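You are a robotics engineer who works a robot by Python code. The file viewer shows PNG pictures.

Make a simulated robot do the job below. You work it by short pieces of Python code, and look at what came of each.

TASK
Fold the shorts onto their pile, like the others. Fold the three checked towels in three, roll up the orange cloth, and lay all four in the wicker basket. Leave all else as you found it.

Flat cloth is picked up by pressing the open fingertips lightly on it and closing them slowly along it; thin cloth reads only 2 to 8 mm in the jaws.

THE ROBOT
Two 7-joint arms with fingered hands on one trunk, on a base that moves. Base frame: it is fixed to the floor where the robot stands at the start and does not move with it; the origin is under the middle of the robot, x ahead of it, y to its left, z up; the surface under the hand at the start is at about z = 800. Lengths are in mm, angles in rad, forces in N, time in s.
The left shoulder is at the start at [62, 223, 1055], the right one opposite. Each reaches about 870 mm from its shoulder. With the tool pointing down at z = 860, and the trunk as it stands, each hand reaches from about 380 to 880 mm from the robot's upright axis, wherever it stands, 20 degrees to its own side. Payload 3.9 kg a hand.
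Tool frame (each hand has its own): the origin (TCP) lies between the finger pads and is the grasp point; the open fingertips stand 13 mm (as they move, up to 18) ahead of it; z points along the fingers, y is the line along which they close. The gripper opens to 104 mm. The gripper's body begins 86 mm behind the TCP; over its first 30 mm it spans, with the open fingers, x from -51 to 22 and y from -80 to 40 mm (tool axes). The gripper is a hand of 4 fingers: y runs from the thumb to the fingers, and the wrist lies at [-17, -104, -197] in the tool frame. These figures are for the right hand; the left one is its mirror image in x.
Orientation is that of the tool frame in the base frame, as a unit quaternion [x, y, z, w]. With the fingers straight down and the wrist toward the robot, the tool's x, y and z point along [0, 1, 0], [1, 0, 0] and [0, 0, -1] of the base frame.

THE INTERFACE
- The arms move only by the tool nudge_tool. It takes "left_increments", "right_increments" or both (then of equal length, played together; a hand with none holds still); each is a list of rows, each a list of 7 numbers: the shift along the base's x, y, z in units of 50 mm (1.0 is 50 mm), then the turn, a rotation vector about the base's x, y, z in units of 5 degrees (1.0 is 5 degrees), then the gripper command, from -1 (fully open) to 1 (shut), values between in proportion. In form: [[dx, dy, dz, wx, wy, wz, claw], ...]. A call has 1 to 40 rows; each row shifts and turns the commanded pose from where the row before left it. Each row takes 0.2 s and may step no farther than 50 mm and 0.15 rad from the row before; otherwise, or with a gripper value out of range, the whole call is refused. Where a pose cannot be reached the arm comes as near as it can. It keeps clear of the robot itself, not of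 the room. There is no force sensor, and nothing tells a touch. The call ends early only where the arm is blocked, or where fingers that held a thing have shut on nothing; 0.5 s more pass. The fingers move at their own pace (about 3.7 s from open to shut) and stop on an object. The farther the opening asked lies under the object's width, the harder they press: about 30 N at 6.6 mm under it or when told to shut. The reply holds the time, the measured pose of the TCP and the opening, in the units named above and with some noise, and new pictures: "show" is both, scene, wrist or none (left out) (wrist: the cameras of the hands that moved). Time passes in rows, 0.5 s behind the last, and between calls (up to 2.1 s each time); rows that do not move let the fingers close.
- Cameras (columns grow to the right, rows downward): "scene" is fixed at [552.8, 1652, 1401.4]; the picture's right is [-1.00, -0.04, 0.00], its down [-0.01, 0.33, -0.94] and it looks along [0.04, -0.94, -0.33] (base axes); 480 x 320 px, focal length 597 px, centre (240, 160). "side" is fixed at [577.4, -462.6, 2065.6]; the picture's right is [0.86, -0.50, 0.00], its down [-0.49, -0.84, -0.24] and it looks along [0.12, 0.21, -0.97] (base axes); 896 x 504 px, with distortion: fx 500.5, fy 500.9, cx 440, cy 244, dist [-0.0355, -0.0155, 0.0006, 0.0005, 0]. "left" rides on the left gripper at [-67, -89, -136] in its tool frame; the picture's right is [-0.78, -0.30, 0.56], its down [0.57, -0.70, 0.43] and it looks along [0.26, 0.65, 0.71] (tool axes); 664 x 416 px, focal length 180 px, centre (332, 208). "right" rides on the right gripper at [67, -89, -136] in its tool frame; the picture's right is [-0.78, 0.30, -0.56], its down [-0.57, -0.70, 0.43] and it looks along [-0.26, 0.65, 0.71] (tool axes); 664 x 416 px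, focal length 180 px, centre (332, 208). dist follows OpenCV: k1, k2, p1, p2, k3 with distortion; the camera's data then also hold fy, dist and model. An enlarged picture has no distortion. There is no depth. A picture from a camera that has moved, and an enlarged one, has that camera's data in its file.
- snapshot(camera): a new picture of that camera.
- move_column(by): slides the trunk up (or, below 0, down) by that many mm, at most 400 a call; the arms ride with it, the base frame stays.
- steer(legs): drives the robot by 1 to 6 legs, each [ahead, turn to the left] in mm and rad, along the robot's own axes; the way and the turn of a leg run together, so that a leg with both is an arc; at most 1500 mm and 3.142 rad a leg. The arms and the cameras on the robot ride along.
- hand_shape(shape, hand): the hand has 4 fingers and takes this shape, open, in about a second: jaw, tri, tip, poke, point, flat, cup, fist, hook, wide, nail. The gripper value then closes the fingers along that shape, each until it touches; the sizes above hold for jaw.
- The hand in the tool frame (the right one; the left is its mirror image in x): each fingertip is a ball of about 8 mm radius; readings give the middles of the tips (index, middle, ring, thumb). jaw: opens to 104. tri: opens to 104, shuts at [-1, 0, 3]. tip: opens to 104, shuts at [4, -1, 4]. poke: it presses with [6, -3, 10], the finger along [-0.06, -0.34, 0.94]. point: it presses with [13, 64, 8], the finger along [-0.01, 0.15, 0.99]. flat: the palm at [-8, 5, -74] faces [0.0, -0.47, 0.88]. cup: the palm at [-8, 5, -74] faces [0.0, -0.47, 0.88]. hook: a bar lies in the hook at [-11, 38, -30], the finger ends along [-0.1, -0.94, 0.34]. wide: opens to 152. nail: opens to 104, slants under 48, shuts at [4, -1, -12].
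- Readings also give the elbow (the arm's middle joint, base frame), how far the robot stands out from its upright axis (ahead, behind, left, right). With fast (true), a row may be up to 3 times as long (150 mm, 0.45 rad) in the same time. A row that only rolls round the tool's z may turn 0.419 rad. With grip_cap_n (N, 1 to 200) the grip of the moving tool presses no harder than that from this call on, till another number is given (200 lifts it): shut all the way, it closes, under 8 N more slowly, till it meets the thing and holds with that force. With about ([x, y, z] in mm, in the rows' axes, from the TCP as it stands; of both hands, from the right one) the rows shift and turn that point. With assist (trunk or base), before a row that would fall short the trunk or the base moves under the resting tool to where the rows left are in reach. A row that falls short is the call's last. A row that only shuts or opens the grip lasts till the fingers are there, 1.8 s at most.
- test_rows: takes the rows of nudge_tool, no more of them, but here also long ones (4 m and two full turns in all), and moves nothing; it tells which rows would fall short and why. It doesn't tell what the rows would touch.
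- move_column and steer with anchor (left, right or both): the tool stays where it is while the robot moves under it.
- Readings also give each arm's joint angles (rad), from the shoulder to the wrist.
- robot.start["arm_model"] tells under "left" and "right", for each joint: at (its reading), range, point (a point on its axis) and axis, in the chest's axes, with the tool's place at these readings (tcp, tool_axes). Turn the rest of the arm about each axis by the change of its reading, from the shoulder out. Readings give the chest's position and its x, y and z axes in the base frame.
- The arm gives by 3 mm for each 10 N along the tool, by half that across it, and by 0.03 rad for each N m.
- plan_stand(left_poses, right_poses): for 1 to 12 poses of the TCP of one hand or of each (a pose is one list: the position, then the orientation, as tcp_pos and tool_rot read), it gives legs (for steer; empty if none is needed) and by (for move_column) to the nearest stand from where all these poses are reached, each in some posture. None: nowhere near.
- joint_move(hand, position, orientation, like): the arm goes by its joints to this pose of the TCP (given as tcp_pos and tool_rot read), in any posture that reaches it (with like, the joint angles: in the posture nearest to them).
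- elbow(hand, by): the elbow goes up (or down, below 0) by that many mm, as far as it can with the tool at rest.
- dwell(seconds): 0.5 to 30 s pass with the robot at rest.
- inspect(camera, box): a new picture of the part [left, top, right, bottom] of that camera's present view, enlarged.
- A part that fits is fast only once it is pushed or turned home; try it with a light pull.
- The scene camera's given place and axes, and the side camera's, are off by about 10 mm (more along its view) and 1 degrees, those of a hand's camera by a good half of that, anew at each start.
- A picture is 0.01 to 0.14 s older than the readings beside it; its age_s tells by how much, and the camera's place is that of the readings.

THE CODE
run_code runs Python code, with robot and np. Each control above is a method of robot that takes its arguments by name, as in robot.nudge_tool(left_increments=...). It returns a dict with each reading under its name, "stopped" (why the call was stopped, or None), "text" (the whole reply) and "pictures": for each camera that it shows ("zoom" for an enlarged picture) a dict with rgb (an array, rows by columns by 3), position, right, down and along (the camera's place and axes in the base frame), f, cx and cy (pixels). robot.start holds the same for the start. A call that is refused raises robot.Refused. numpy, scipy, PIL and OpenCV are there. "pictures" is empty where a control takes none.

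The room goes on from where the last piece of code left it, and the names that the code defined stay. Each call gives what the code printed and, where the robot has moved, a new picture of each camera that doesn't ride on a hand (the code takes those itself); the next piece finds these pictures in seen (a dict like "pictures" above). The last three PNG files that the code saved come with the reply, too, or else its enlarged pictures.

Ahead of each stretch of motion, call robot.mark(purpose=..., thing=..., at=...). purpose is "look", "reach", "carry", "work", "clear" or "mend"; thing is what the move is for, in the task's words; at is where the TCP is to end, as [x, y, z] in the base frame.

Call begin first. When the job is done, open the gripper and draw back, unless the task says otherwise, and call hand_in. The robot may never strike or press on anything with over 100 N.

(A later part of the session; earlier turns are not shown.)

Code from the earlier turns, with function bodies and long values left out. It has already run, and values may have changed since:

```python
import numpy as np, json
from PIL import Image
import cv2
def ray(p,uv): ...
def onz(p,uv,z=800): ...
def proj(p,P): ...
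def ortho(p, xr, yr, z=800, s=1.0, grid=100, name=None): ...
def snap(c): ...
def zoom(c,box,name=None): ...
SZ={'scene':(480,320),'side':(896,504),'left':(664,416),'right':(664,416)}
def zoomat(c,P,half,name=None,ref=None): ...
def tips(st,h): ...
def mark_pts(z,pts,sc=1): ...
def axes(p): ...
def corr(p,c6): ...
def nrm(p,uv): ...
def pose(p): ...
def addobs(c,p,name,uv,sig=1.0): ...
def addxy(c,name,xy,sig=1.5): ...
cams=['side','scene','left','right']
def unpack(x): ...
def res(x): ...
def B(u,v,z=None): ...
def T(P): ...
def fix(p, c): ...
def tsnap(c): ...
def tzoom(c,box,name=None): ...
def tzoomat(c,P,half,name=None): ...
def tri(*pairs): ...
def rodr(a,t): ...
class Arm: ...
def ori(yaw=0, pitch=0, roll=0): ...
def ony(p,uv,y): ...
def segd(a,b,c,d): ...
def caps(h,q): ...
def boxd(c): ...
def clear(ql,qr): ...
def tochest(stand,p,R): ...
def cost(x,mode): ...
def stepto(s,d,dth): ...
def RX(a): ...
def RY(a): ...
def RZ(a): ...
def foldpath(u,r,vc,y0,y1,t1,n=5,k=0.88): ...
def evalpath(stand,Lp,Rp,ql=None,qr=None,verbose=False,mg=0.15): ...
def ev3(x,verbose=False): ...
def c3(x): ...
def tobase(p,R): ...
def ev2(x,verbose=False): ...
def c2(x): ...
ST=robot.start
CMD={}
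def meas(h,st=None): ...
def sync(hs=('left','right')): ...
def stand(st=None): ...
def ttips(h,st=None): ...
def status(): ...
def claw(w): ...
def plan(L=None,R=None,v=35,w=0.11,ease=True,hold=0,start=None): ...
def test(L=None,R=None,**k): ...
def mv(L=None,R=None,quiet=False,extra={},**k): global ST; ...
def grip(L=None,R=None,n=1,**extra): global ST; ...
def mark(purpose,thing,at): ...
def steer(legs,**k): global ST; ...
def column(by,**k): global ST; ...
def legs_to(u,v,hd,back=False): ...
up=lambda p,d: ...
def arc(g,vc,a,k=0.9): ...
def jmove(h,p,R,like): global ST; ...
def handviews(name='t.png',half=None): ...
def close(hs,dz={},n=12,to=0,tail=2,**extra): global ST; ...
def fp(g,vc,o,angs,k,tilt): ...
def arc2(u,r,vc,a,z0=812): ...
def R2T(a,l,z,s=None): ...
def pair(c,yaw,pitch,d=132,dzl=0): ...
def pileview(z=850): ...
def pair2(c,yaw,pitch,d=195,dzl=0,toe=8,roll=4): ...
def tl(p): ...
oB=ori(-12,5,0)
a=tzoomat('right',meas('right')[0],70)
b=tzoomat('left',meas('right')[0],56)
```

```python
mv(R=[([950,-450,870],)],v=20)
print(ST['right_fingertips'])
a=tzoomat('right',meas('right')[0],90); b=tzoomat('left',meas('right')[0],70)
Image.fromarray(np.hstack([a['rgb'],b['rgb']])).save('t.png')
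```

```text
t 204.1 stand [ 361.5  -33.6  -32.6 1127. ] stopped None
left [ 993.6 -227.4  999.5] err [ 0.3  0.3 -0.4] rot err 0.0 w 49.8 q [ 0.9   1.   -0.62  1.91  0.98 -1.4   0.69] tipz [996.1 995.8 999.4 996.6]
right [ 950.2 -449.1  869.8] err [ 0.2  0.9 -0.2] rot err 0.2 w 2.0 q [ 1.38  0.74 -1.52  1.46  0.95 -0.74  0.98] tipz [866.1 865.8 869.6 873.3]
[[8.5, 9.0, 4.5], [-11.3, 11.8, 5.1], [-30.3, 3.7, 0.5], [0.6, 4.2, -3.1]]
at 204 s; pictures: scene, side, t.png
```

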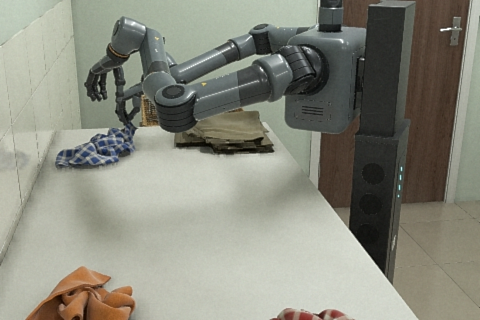

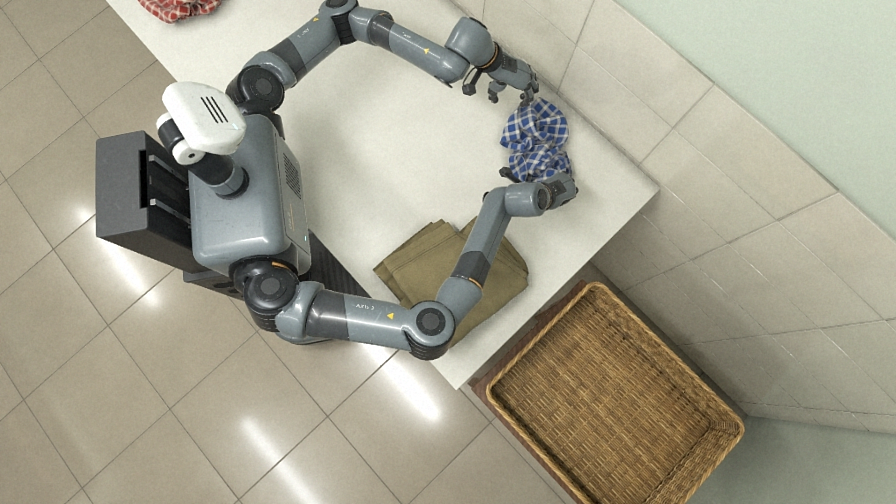

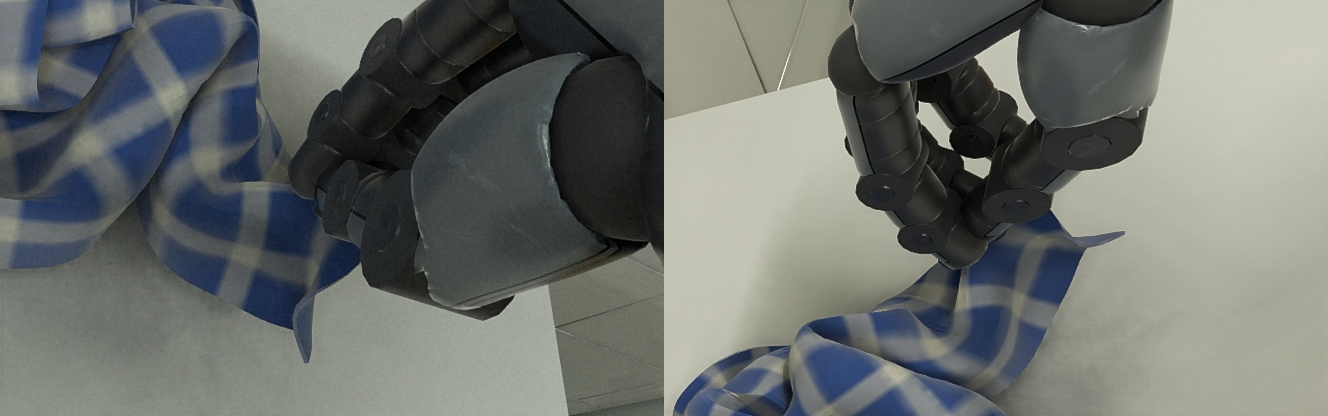

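```python
mark('carry','blue checked towel',R2T(540,-80,1380))
s=stand()
Lp=[(R2T(600,330,1000),ori(s[2]-25,10),70),(R2T(480,330,980),ori(s[2]-50,35),80)]
Rp=[([970,-400,1010],ori(-12,10)),(R2T(560,-90,1180),ori(s[2]+25,30))]
r=test(L=Lp,R=Rp,v=30)
mv(L=Lp,R=Rp,v=30)
column(200)
handviews()
```

```text
16 rows: every row is in reach
left fingertips at the last pose, as now bent (base frame): [[924.0, 164.0, 995.0], [944.0, 171.0, 995.0], [963.0, 180.0, 998.0], [915.0, 218.0, 958.0]]
right fingertips at the last pose, as now bent (base frame): [[865.0, -219.0, 1181.0], [870.0, -238.0, 1182.0], [863.0, -257.0, 1181.0], [859.0, -228.0, 1185.0]]
t 207.8 stand [ 361.3  -33.5  -32.6 1126.9] stopped None
left [943.8 -13.7 980.6] err [0.1 0.4 0.6] rot err 0.2 w 79.0 q [-0.27  0.95  0.55  2.14  1.97 -1.07 -0.75] tipz [1004.4 1004.7 1008.   950.1]
right [ 784.3 -410.4 1179.6] err [-0.5  0.6 -0.4] rot err 0.1 w 2.0 q [ 1.56  1.58 -1.17  2.37  0.98 -0.8   1.15] tipz [1180.2 1181.1 1181.  1184.4]
t 210.9 stand [ 361.8  -33.5  -32.6 1325.9] stopped None
left [ 944.   -13.6 1178.6] err [0. 0. 0.] rot err 0.0 w 79.0 q [-0.27  0.96  0.55  2.13  1.98 -1.07 -0.75] tipz [1202.4 1202.6 1205.8 1148.1]
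right [ 785.4 -410.7 1378.7] err [0. 0. 0.] rot err 0.0 w 2.0 q [ 1.58  1.58 -1.19  2.37  0.98 -0.8   1.15] tipz [1379.2 1380.2 1380.2 1383.5]
at 211 s; pictures: scene, side, t.png
```

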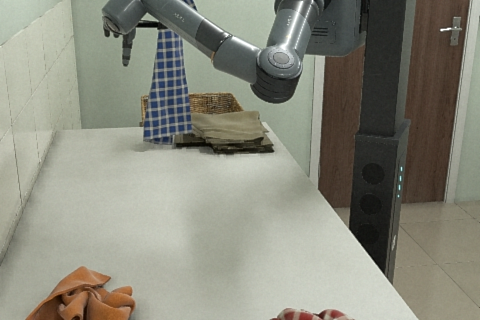

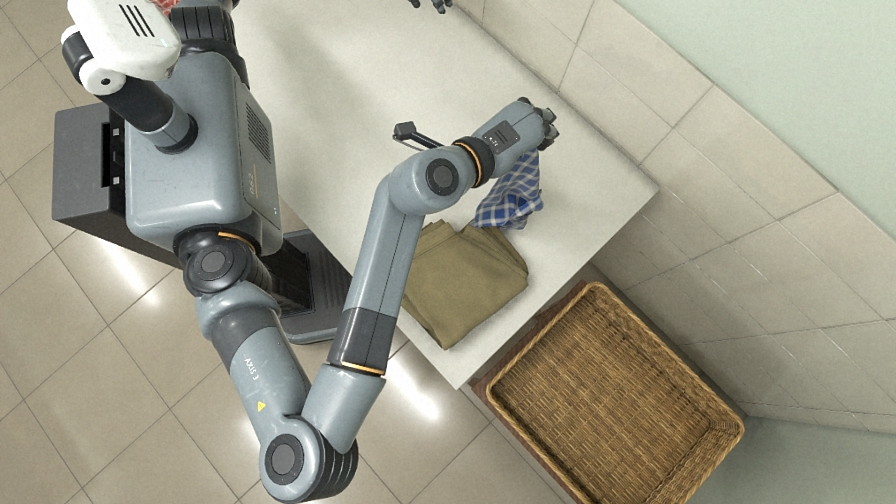

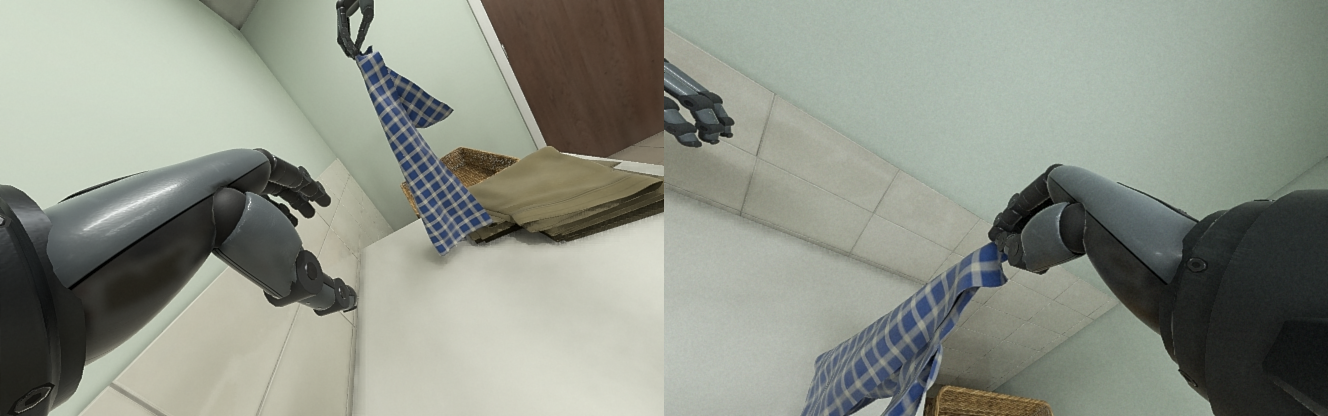

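```python
mark('carry','blue checked towel',[750,-110,1380])
steer([(0,32.6),(-170,0)])
a=tzoom('left',[300,0,560,270]); b=tzoom('right',[120,200,400,416]); c=tzoom('scene',[60,0,360,200]); d=tzoom('side',[260,0,560,170])
def quad(a,b,c,d,name='t.png'):
    Image.fromarray(np.vstack([np.hstack([a['rgb'],b['rgb']]),np.hstack([cv2.resize(c['rgb'],(624,416),interpolation=cv2.INTER_CUBIC),cv2.resize(d['rgb'],(737,416),interpolation=cv2.INTER_AREA)[:,:704]])])).save(name)
def QP(k,uv):
    u,v=uv
    return {0:(u,v),1:(u-664,v),2:(u/1.3,(v-416)/1.3),3:((u-624)*896/737,(v-416)*506/416)}[k]
quad(a,b,c,d)
```

```text
t 215.1 stand [ 193.3  -32.    -0.5 1325.8] stopped None
left [ 675.7  294.9 1179.8] err [0. 0. 0.] rot err 0.0 w 79.0 q [-0.27  0.96  0.55  2.13  1.98 -1.07 -0.75] tipz [1203.7 1203.8 1207.1 1149.3]
right [ 752.8 -126.1 1379.8] err [0. 0. 0.] rot err 0.0 w 1.7 q [ 1.58  1.58 -1.19  2.37  0.99 -0.8   1.15] tipz [1380.4 1380.8 1381.2 1384.6]
at 216 s; pictures: scene, side, t.png
```

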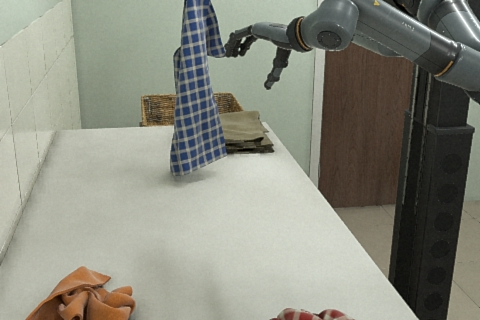

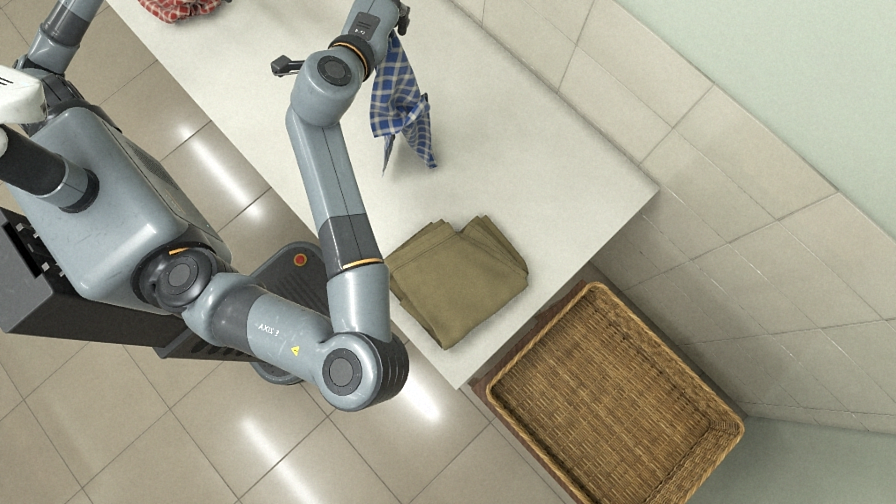

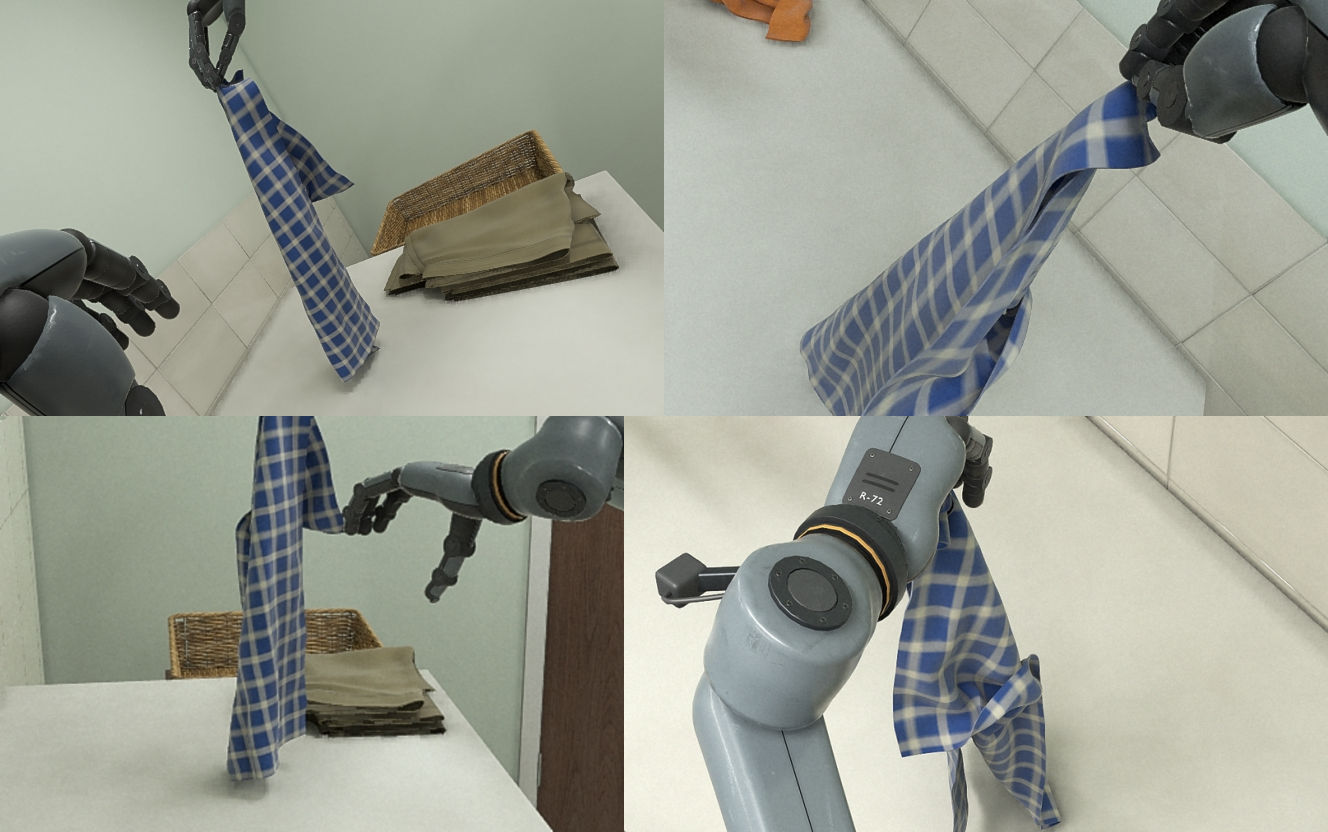

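```python
cA,e=tri((a,QP(0,(353,184))),(d,QP(3,(902,756)))); print(cA,e)
za=tzoomat('left',cA+[30,0,30],56); zb=tzoomat('right',cA+[30,0,0],90); zc=tzoomat('scene',cA+[30,0,30],55); zd=tzoomat('side',cA+[30,0,30],75)
quad(za,zb,zc,zd)
print(proj(za,cA),proj(zb,cA)+[664,0],proj(zc,cA)*1.3+[0,416],proj(zd,cA)*416/506+[624,416])
```

```text
[ 677.287 -138.021 1135.434] [12.5, 12.5]
[[452.755 227.841]] [[883.497 511.333]] [[375.655 688.785]] [[953.501 706.422]]
at 219 s; pictures: t.png
```

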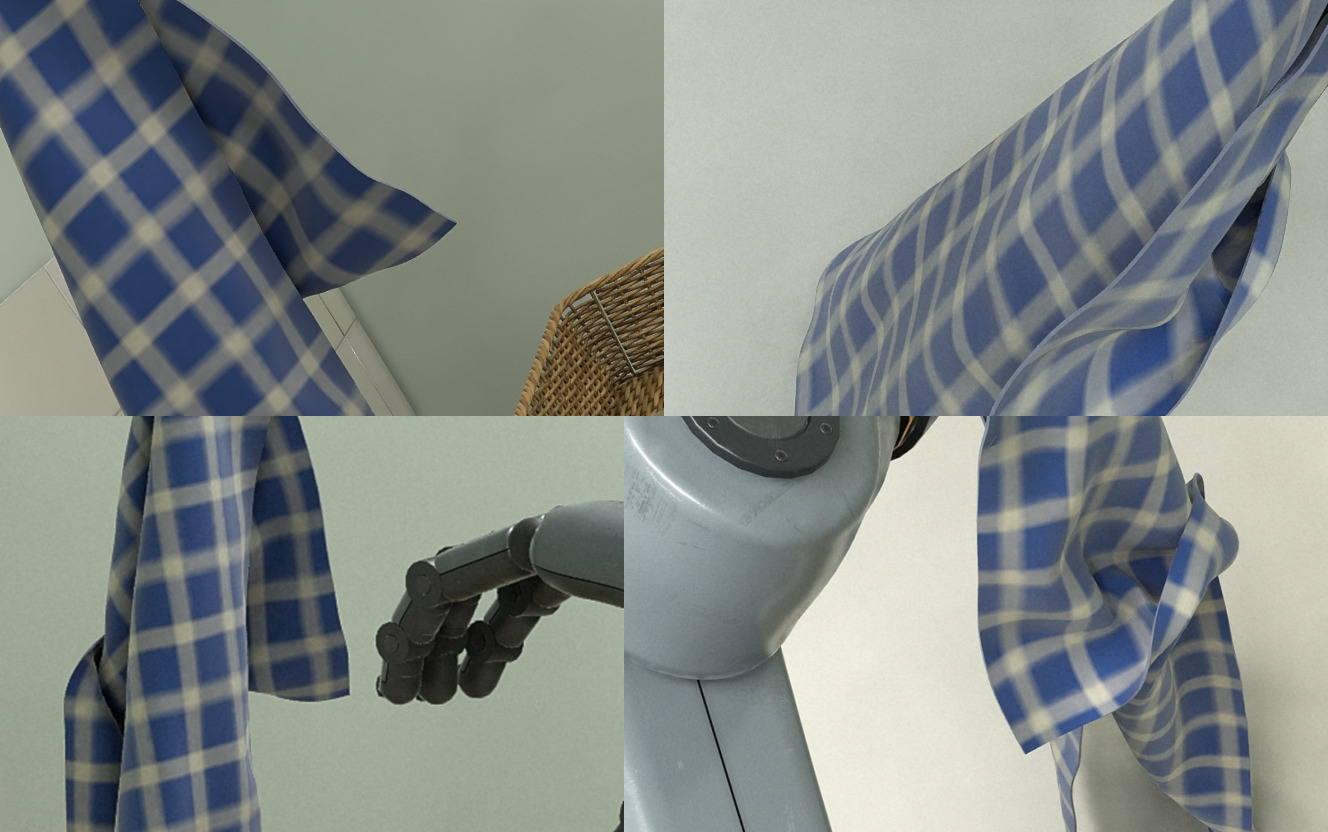

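```python
print(tri((za,QP(0,(456,223))),(zc,QP(2,(350,694))),(zd,QP(3,(1025,753)))))
P=np.array([700,-160,1150])
za=tzoomat('left',P,70); zb=tzoomat('right',P,120); zc=tzoomat('scene',P,60); zd=tzoomat('side',P,80)
quad(za,zb,zc,zd)
```

```text
(array([ 685.564, -171.792, 1128.839]), [1.2, 1.3, 0.9])
at 222 s; pictures: t.png
```

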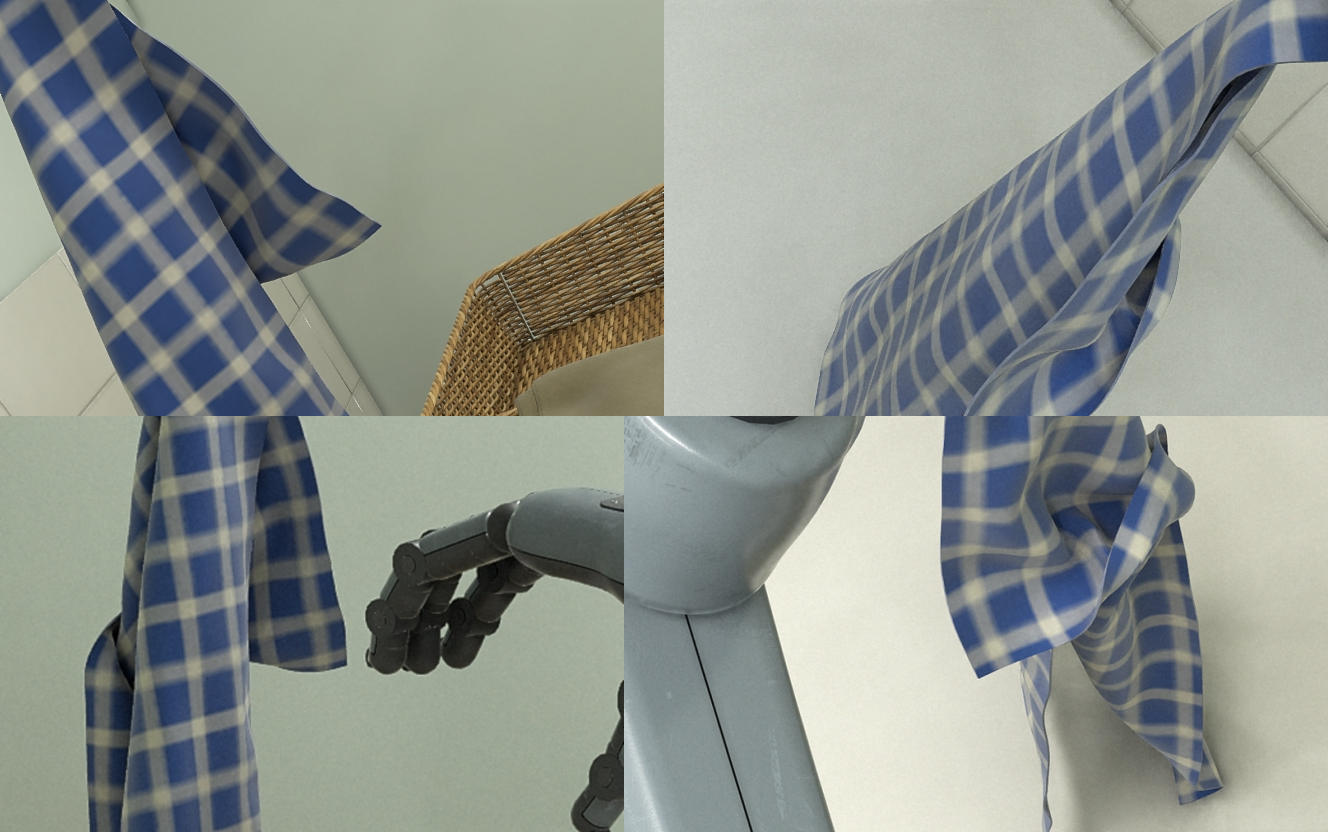

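```python
pR=np.array([770,-70,1380.]); oRr=RZ(-65)*CMD['right'][1]
cA=pR+RZ(-65).apply([-67,-46,-251]); oLg=ori(25,0,-90); print(cA)
zdir=oLg.apply([0,0,1])
mark('reach','blue checked towel',cA)
Lp=[(cA-120*zdir+[0,0,20],oLg,56)]; Rp=[(pR,oRr)]
r=test(L=Lp+[(cA+22*zdir+[0,0,20],)],R=Rp+[(pR,)],v=25,w=0.08)
```

```text
[ 699.994  -28.718 1129.   ]
29 rows: every row is in reach
left fingertips at the last pose, as now bent (base frame): [[743.0, 134.0, 1160.0], [744.0, 135.0, 1138.0], [740.0, 137.0, 1115.0], [666.0, 76.0, 1149.0]]
right fingertips at the last pose, as now bent (base frame): [[779.0, 104.0, 1381.0], [773.0, 86.0, 1381.0], [757.0, 73.0, 1381.0], [770.0, 100.0, 1385.0]]
at 222 s; pictures: scene, side
```

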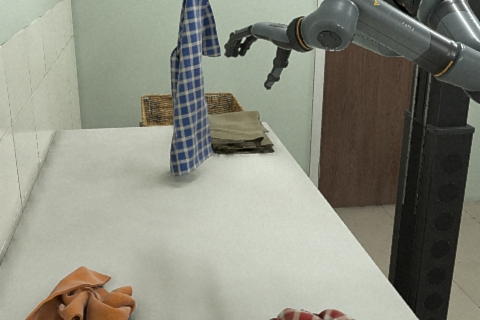

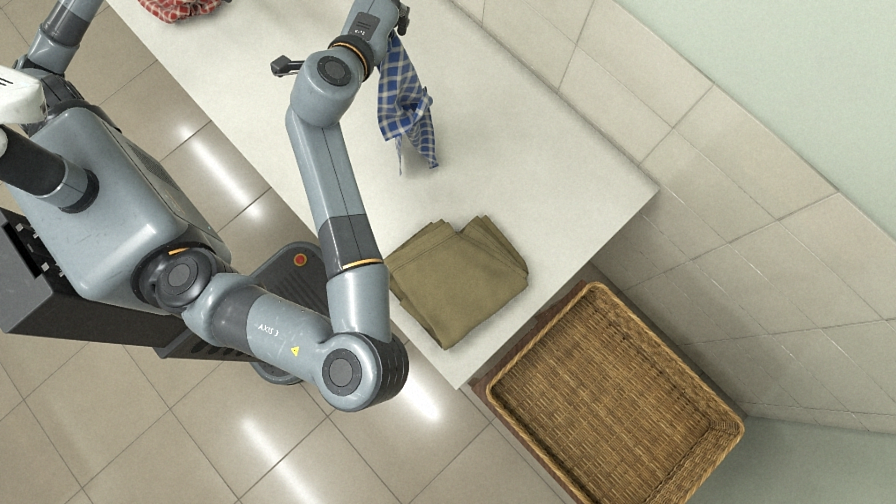

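```python
mv(L=Lp,R=Rp,v=25,w=0.08)
def look4(P,h=(70,120,60,80),name='t.png'):
    global za,zb,zc,zd
    R_={c:tsnap(c) for c in cams}
    def zz(c,half):
        u,v=proj(R_[c],P)[0]; W,H=SZ[c]; hh=half*H/W
        u=min(max(u,half),W-half); v=min(max(v,hh),H-hh)
        return tzoom(c,[u-half,v-hh,u+half,v+hh])
    za=zz('left',h[0]); zb=zz('right',h[1]); zc=zz('scene',h[2]); zd=zz('side',h[3]); quad(za,zb,zc,zd,name)
def tri4(*pp):
    Z=[za,zb,zc,zd]; pr=[]
    for uv in pp:
        k=(0 if uv[0]<664 else 1) if uv[1]<416 else (2 if uv[0]<624 else 3); pr.append((Z[k],QP(k,uv)))
    X,e=tri(*pr); print(np.round(X,1),e); return X
```

```text
t 227.2 stand [ 194.   -32.    -0.5 1326.1] stopped None
left [ 649.9   79.7 1150. ] err [ 0.7 -0.3  1. ] rot err 0.2 w 54.9 q [-0.55  0.33 -0.29  2.51  0.64 -0.36  1.14] tipz [1159.8 1138.9 1117.1 1149.4]
right [ 770.6  -70.  1379.9] err [ 0.6 -0.  -0.1] rot err 0.2 w 0.8 q [ 2.06  0.73 -1.54  1.89  1.1  -2.01  2.05] tipz [1380.5 1381.5 1381.4 1383.2]
at 227 s; pictures: scene, side
```

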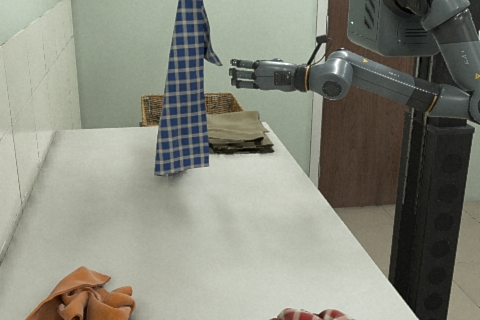

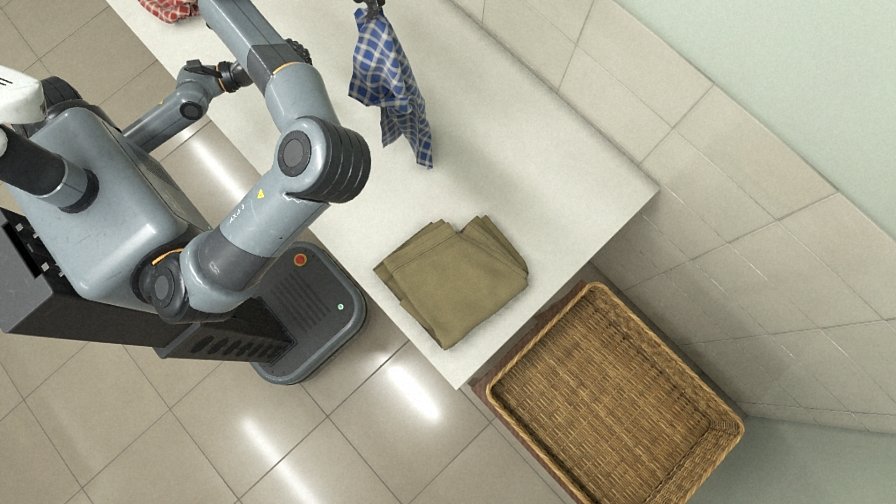

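```python
look4(cA+[0,-10,20],(110,140,60,80))
```

```text
at 228 s; pictures: t.png
```

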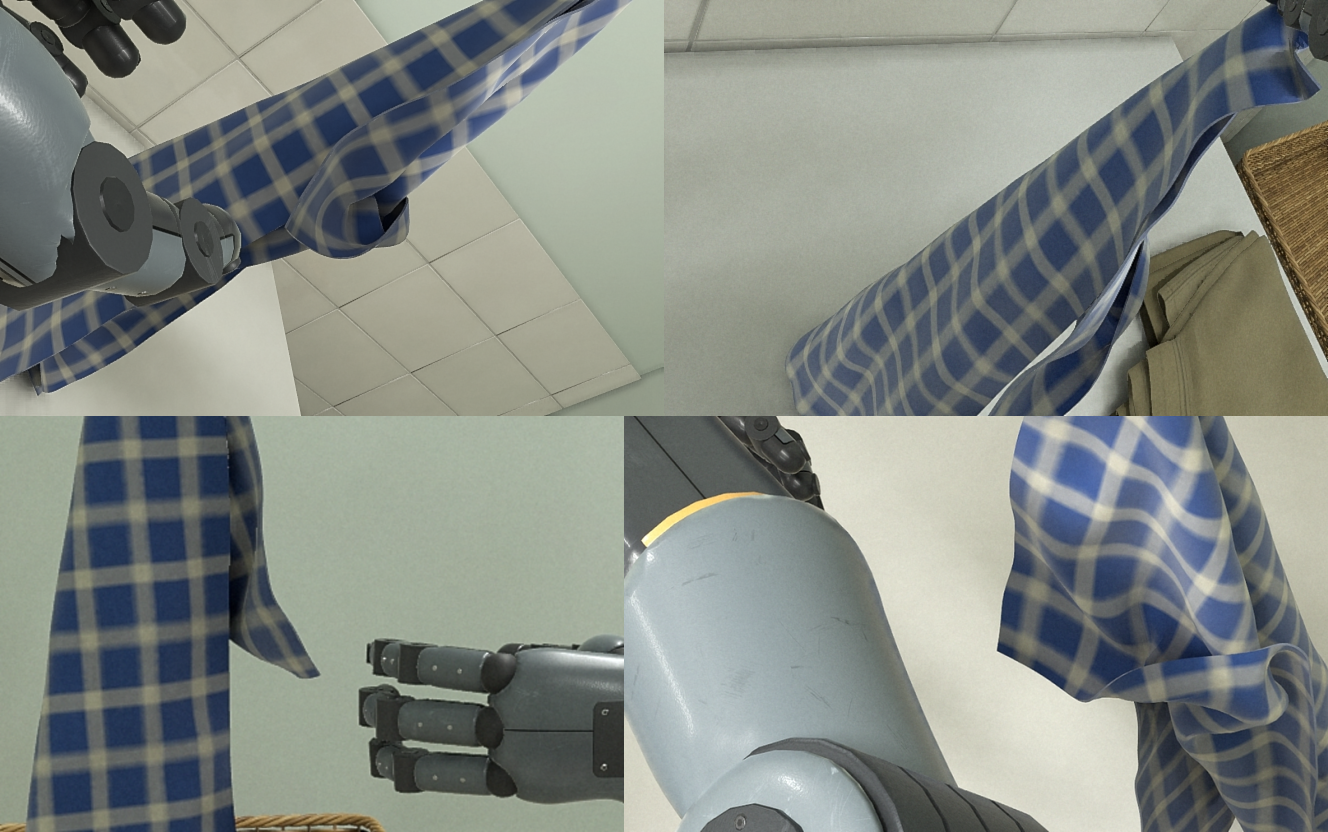

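```python
cA=tri4((286,227),(320,676),(997,651))
tri4((340,259),(1085,701),(232,638)); tri4((300,185),(1006,585),(278,608)); 
```

```text
[ 699.1  -34.1 1125.2] [1.7, 1.2, 0.9]
[ 721.1  -88.7 1130.3] [5.9, 12.2, 16.2]
[ 716.5  -29.  1150.5] [10.0, 2.2, 9.2]
at 228 s; pictures: none, as the robot has not moved
```

```python
gA=np.array([711,-51,1146.])
mv(L=[(gA-70*zdir,oLg,40),(gA,)],v=22)
look4(gA,(70,140,45,75))
```

```text
t 230.5 stand [ 194.1  -32.    -0.5 1325.7] stopped None
left [ 711.3  -51.5 1146.9] err [ 0.3 -0.5  0.9] rot err 0.4 w 40.0 q [-0.28 -0.02 -0.58  2.18  0.03 -0.39  1.39] tipz [1155.6 1135.5 1115.8 1146.6]
right [ 770.7  -70.  1379.8] err [ 0.7  0.  -0.2] rot err 0.2 w 0.8 q [ 2.06  0.73 -1.54  1.89  1.1  -2.01  2.05] tipz [1380.4 1381.4 1381.3 1383.1]
at 231 s; pictures: scene, side, t.png
```

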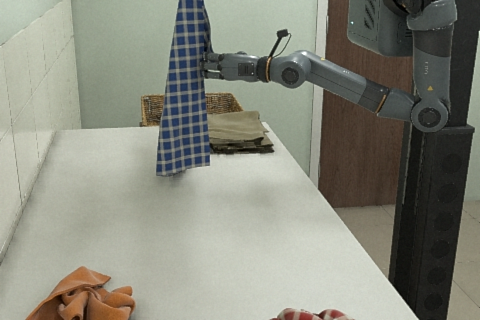

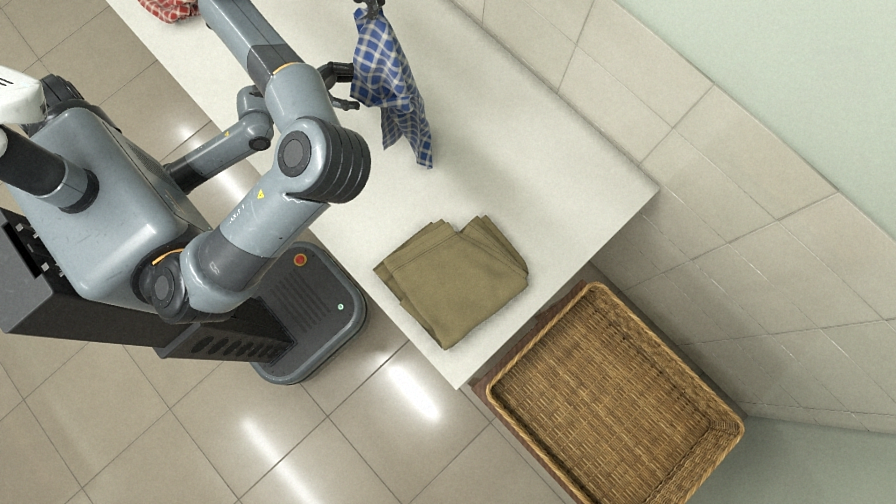

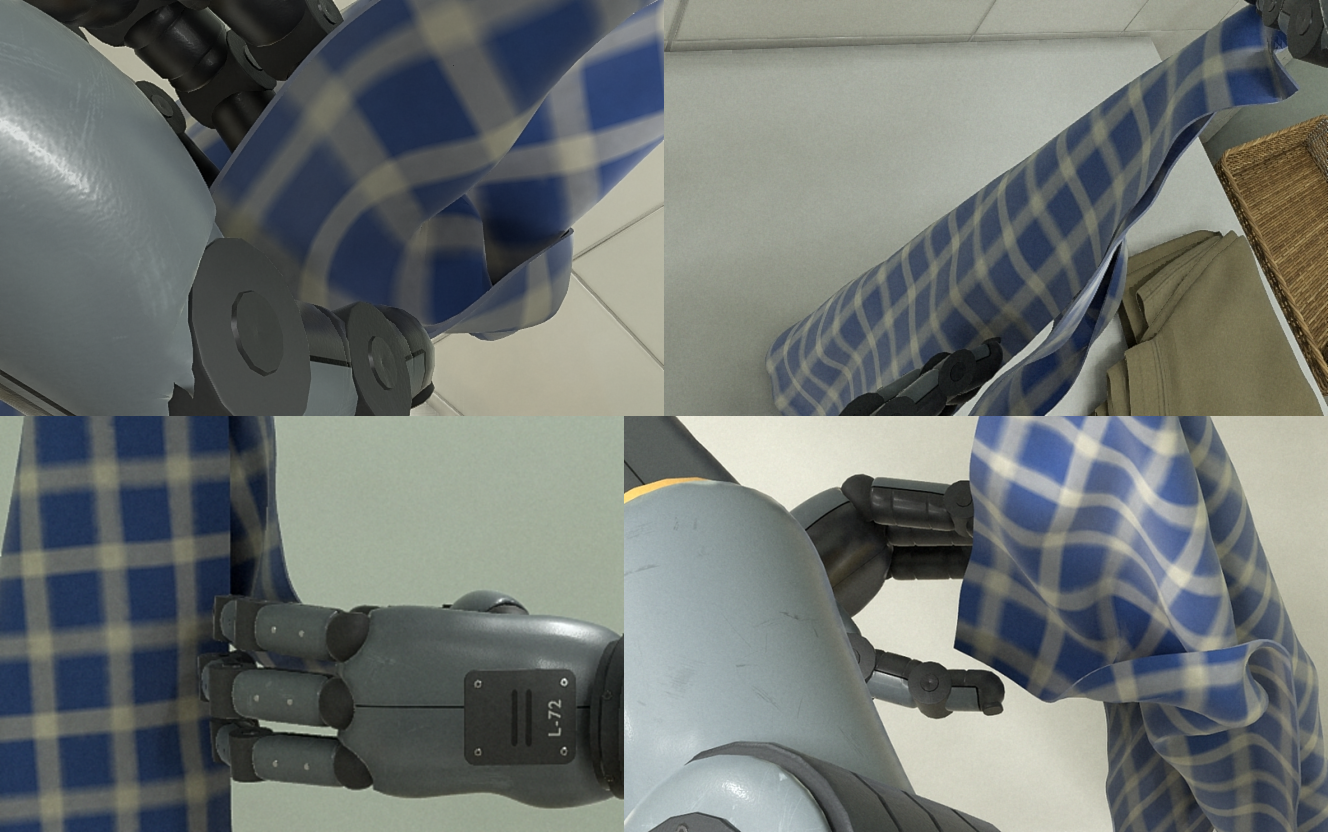

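```python
close(['left'],n=6)
print(ST['left_fingertips'])
mark('work','blue checked towel',[770,135,1370])
Lp=[([720,40,1200],ori(15,5,-65)),([760,115,1300],ori(0,18,-35)),([770,130,1378],ori(-8,25,-15))]
Rp=[([770,-85,1380],ori(-20,30)),([770,-100,1380],ori(5,28)),([770,-115,1380],ori(25,25))]
r=test(L=Lp,R=Rp,v=25)
if 'every row' in r['text']: mv(L=Lp,R=Rp,v=25)
look4([770,0,1200],(300,300,150,200))
```

```text
t 233.6 stand [ 194.   -32.1   -0.5 1325.6] stopped None
left [ 711.1  -51.3 1147.1] err [ 0.1 -0.3  1.1] rot err 0.4 w 3.9 q [-0.28 -0.02 -0.58  2.18  0.03 -0.39  1.39] tipz [1155.5 1136.7 1116.9 1147. ]
right [ 770.6  -70.2 1379.8] err [ 0.6 -0.2 -0.2] rot err 0.2 w 0.8 q [ 2.06  0.73 -1.54  1.89  1.1  -2.01  2.05] tipz [1380.4 1381.4 1381.3 1383.1]
[[-8.4, 9.5, 3.8], [10.4, 7.9, 1.9], [30.2, 6.7, 1.3], [0.1, -1.9, 0.2]]
15 rows: every row is in reach
left fingertips at the last pose, as now bent (base frame): [[733.0, 288.0, 1381.0], [731.0, 307.0, 1377.0], [730.0, 325.0, 1373.0], [721.0, 296.0, 1378.0]]
right fingertips at the last pose, as now bent (base frame): [[780.0, 69.0, 1380.0], [794.0, 56.0, 1380.0], [799.0, 35.0, 1380.0], [780.0, 59.0, 1383.0]]
t 237.2 stand [ 193.9  -31.5   -0.5 1326.1] stopped None
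left [ 770.5  129.5 1378.3] err [ 0.5 -0.5  0.3] rot err 0.3 w 3.4 q [ 0.75  1.14 -0.18  2.26  1.01 -1.3   0.93] tipz [1380.6 1376.7 1372.5 1378.4]
right [ 769.7 -113.9 1380.2] err [-0.3  1.1  0.2] rot err 0.4 w 0.6 q [ 1.9   1.5  -1.49  2.26  1.14 -0.76  1.09] tipz [1380.  1380.7 1381.3 1385.8]
at 238 s; pictures: scene, side, t.png
```

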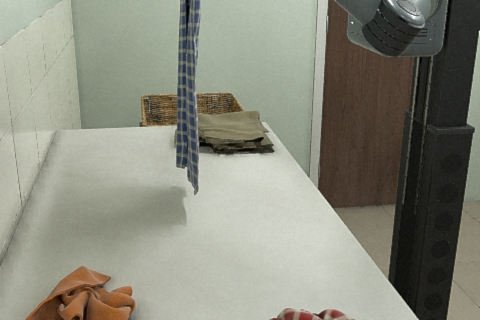

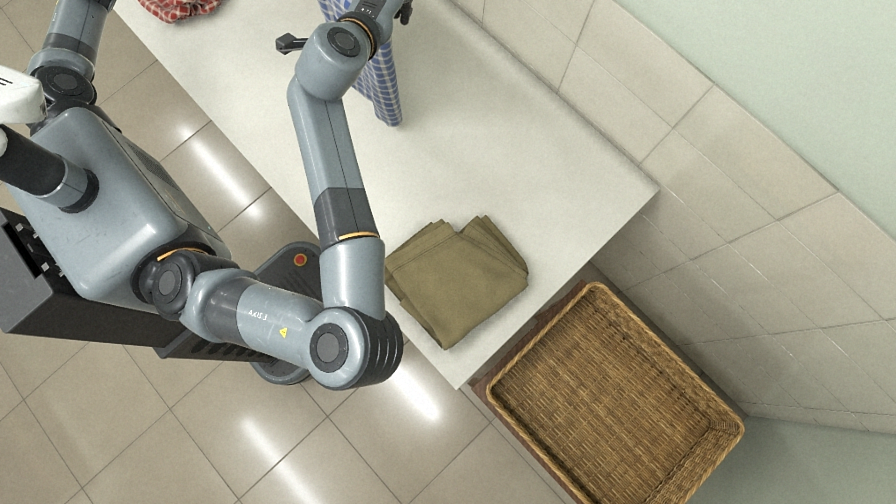

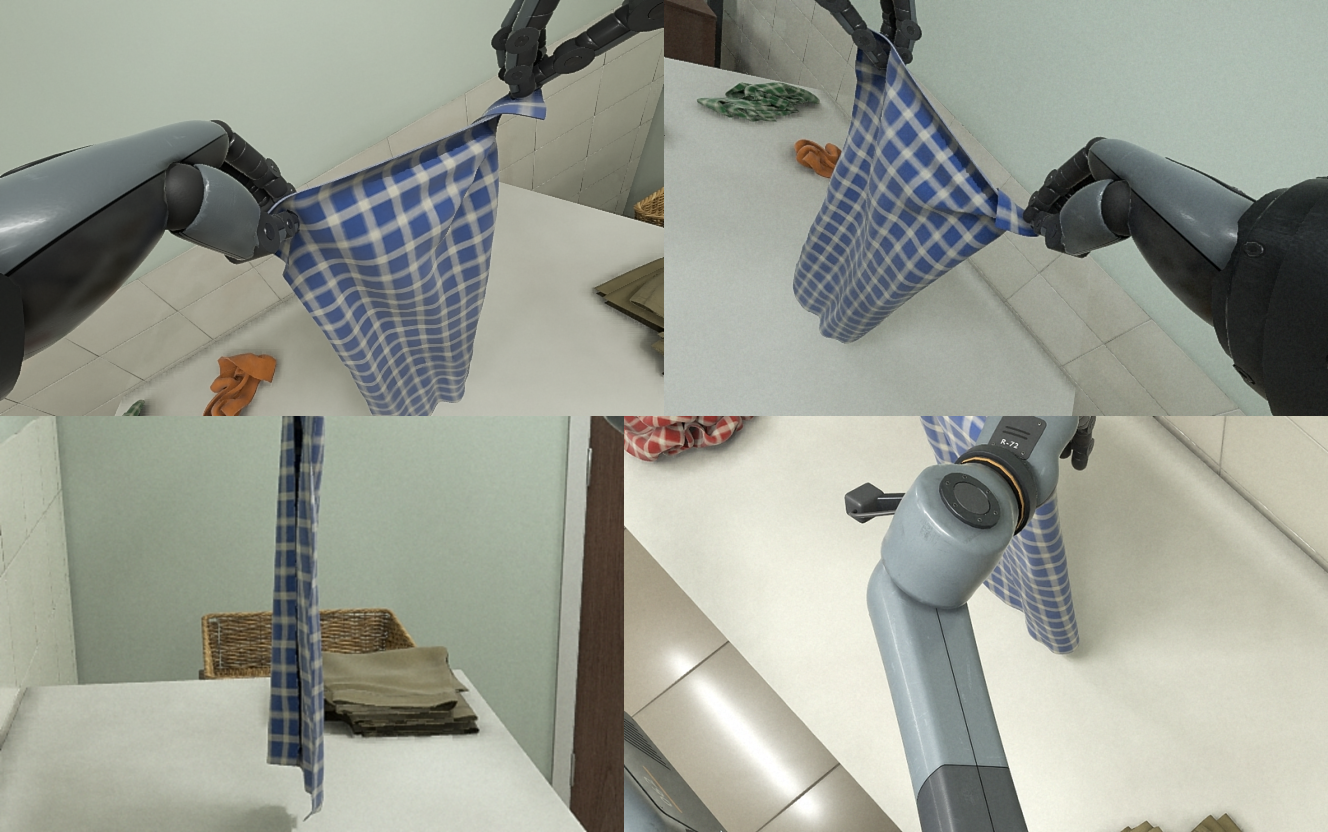

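```python
look4([770,-80,1330],(90,110,150,120))
```

```text
at 242 s; pictures: t.png
```

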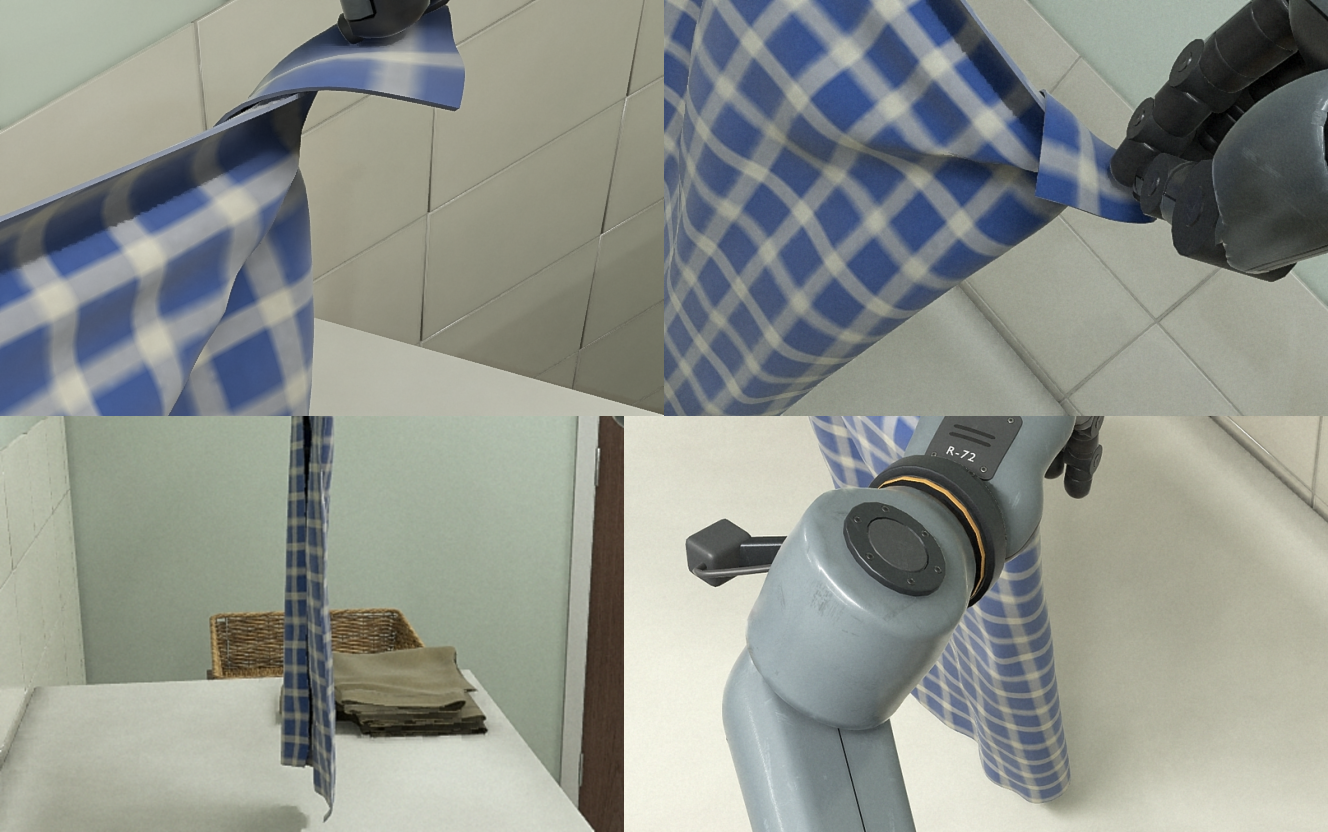

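```python
mark('mend','blue checked towel',[720,-120,1140])
oRg=ori(-20,0,90)
Lp=[([760,90,1400],ori(-5,22,-25)),([750,50,1415],ori(0,20,-35))]
Rp=[([765,-100,1250],ori(15,15,35)),([750,-40,1190],ori(0,8,60))]
r=test(L=Lp+[(None,)],R=Rp+[([700,-150,1140],oRg,56)],v=28)
mv(L=Lp,R=Rp,v=28,quiet=True)
mv(R=[([748,-44,1186],None,40)],v=2,hold=1,quiet=True)
mv(R=[([695,-150,1140],oRg,56)],v=25)
```

```text
17 rows: every row is in reach
left fingertips at the last pose, as now bent (base frame): [[732.0, 207.0, 1420.0], [730.0, 223.0, 1410.0], [725.0, 239.0, 1400.0], [720.0, 214.0, 1416.0]]
right fingertips at the last pose, as now bent (base frame): [[726.0, 10.0, 1148.0], [726.0, 10.0, 1129.0], [720.0, 8.0, 1110.0], [722.0, 3.0, 1140.0]]
t 249.3 stand [ 194.   -32.2   -0.5 1325.6] stopped None
left [ 749.9   49.8 1414.7] err [-0.1 -0.2 -0.3] rot err 0.4 w 3.1 q [ 0.9   0.99 -0.24  2.27  1.01 -1.35  1.27] tipz [1419.2 1409.5 1399.5 1414.3]
right [ 695.3 -150.7 1139.3] err [ 0.3 -0.7 -0.7] rot err 0.2 w 53.5 q [-0.27  0.72 -0.41  2.2  -0.06 -0.04  2.15] tipz [1149.3 1128.3 1106.9 1140.4]
at 249 s; pictures: scene, side
```

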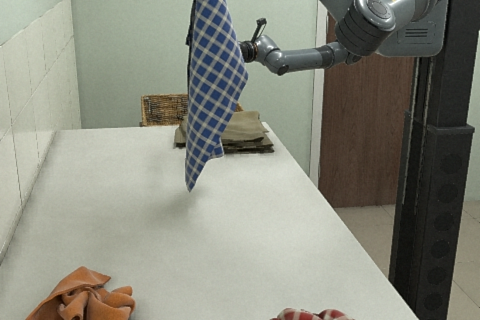

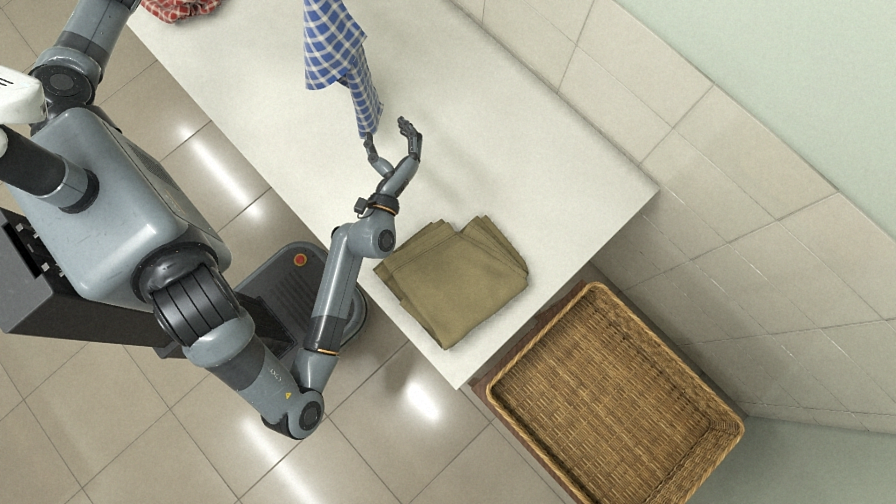

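```python
look4([750,0,1150],(200,160,90,100))
```

```text
at 252 s; pictures: t.png
```

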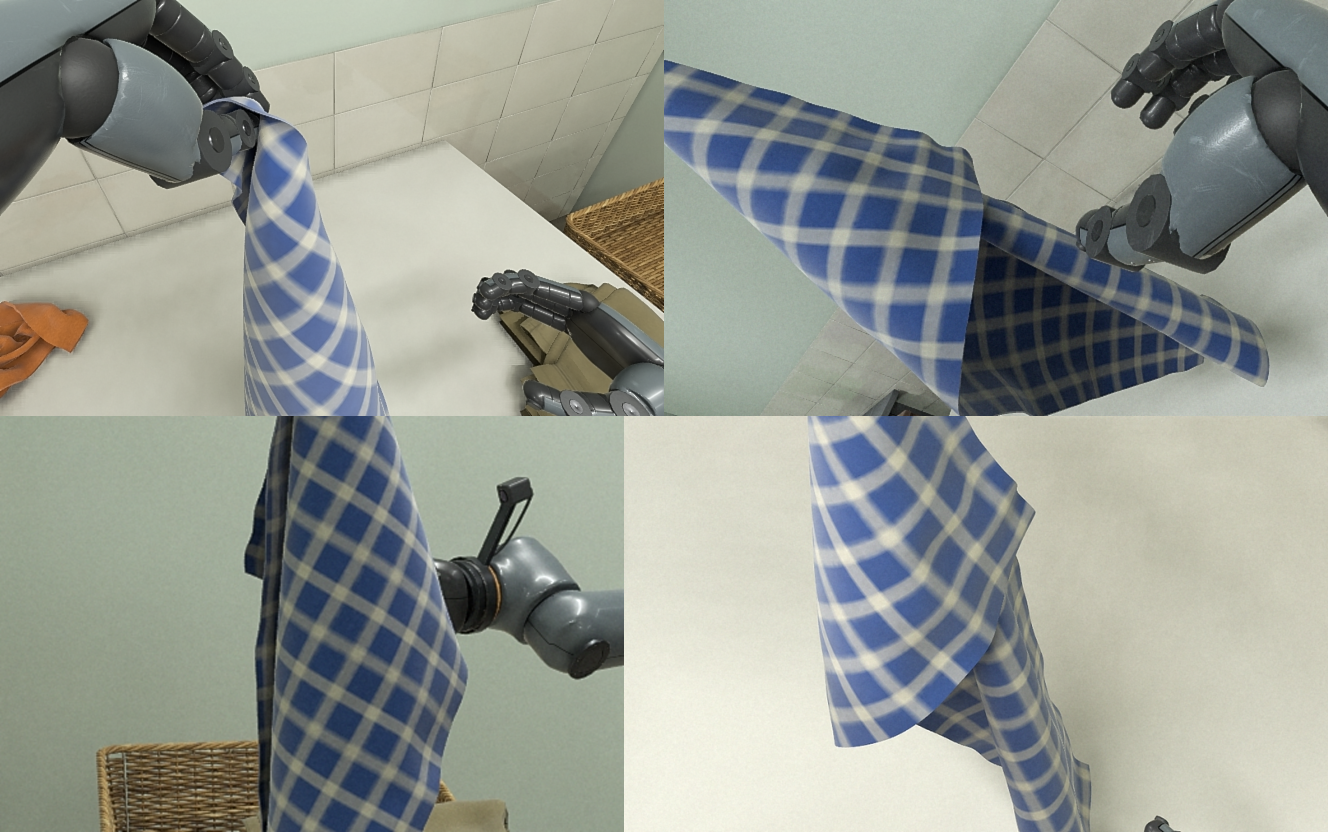

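```python
cB=tri4((968,152),(1034,513),(246,572))
look4(cB,(110,70,45,75))
```

```text
[ 800.1   18.7 1189. ] [1.5, 1.7, 1.9]
at 252 s; pictures: t.png
```

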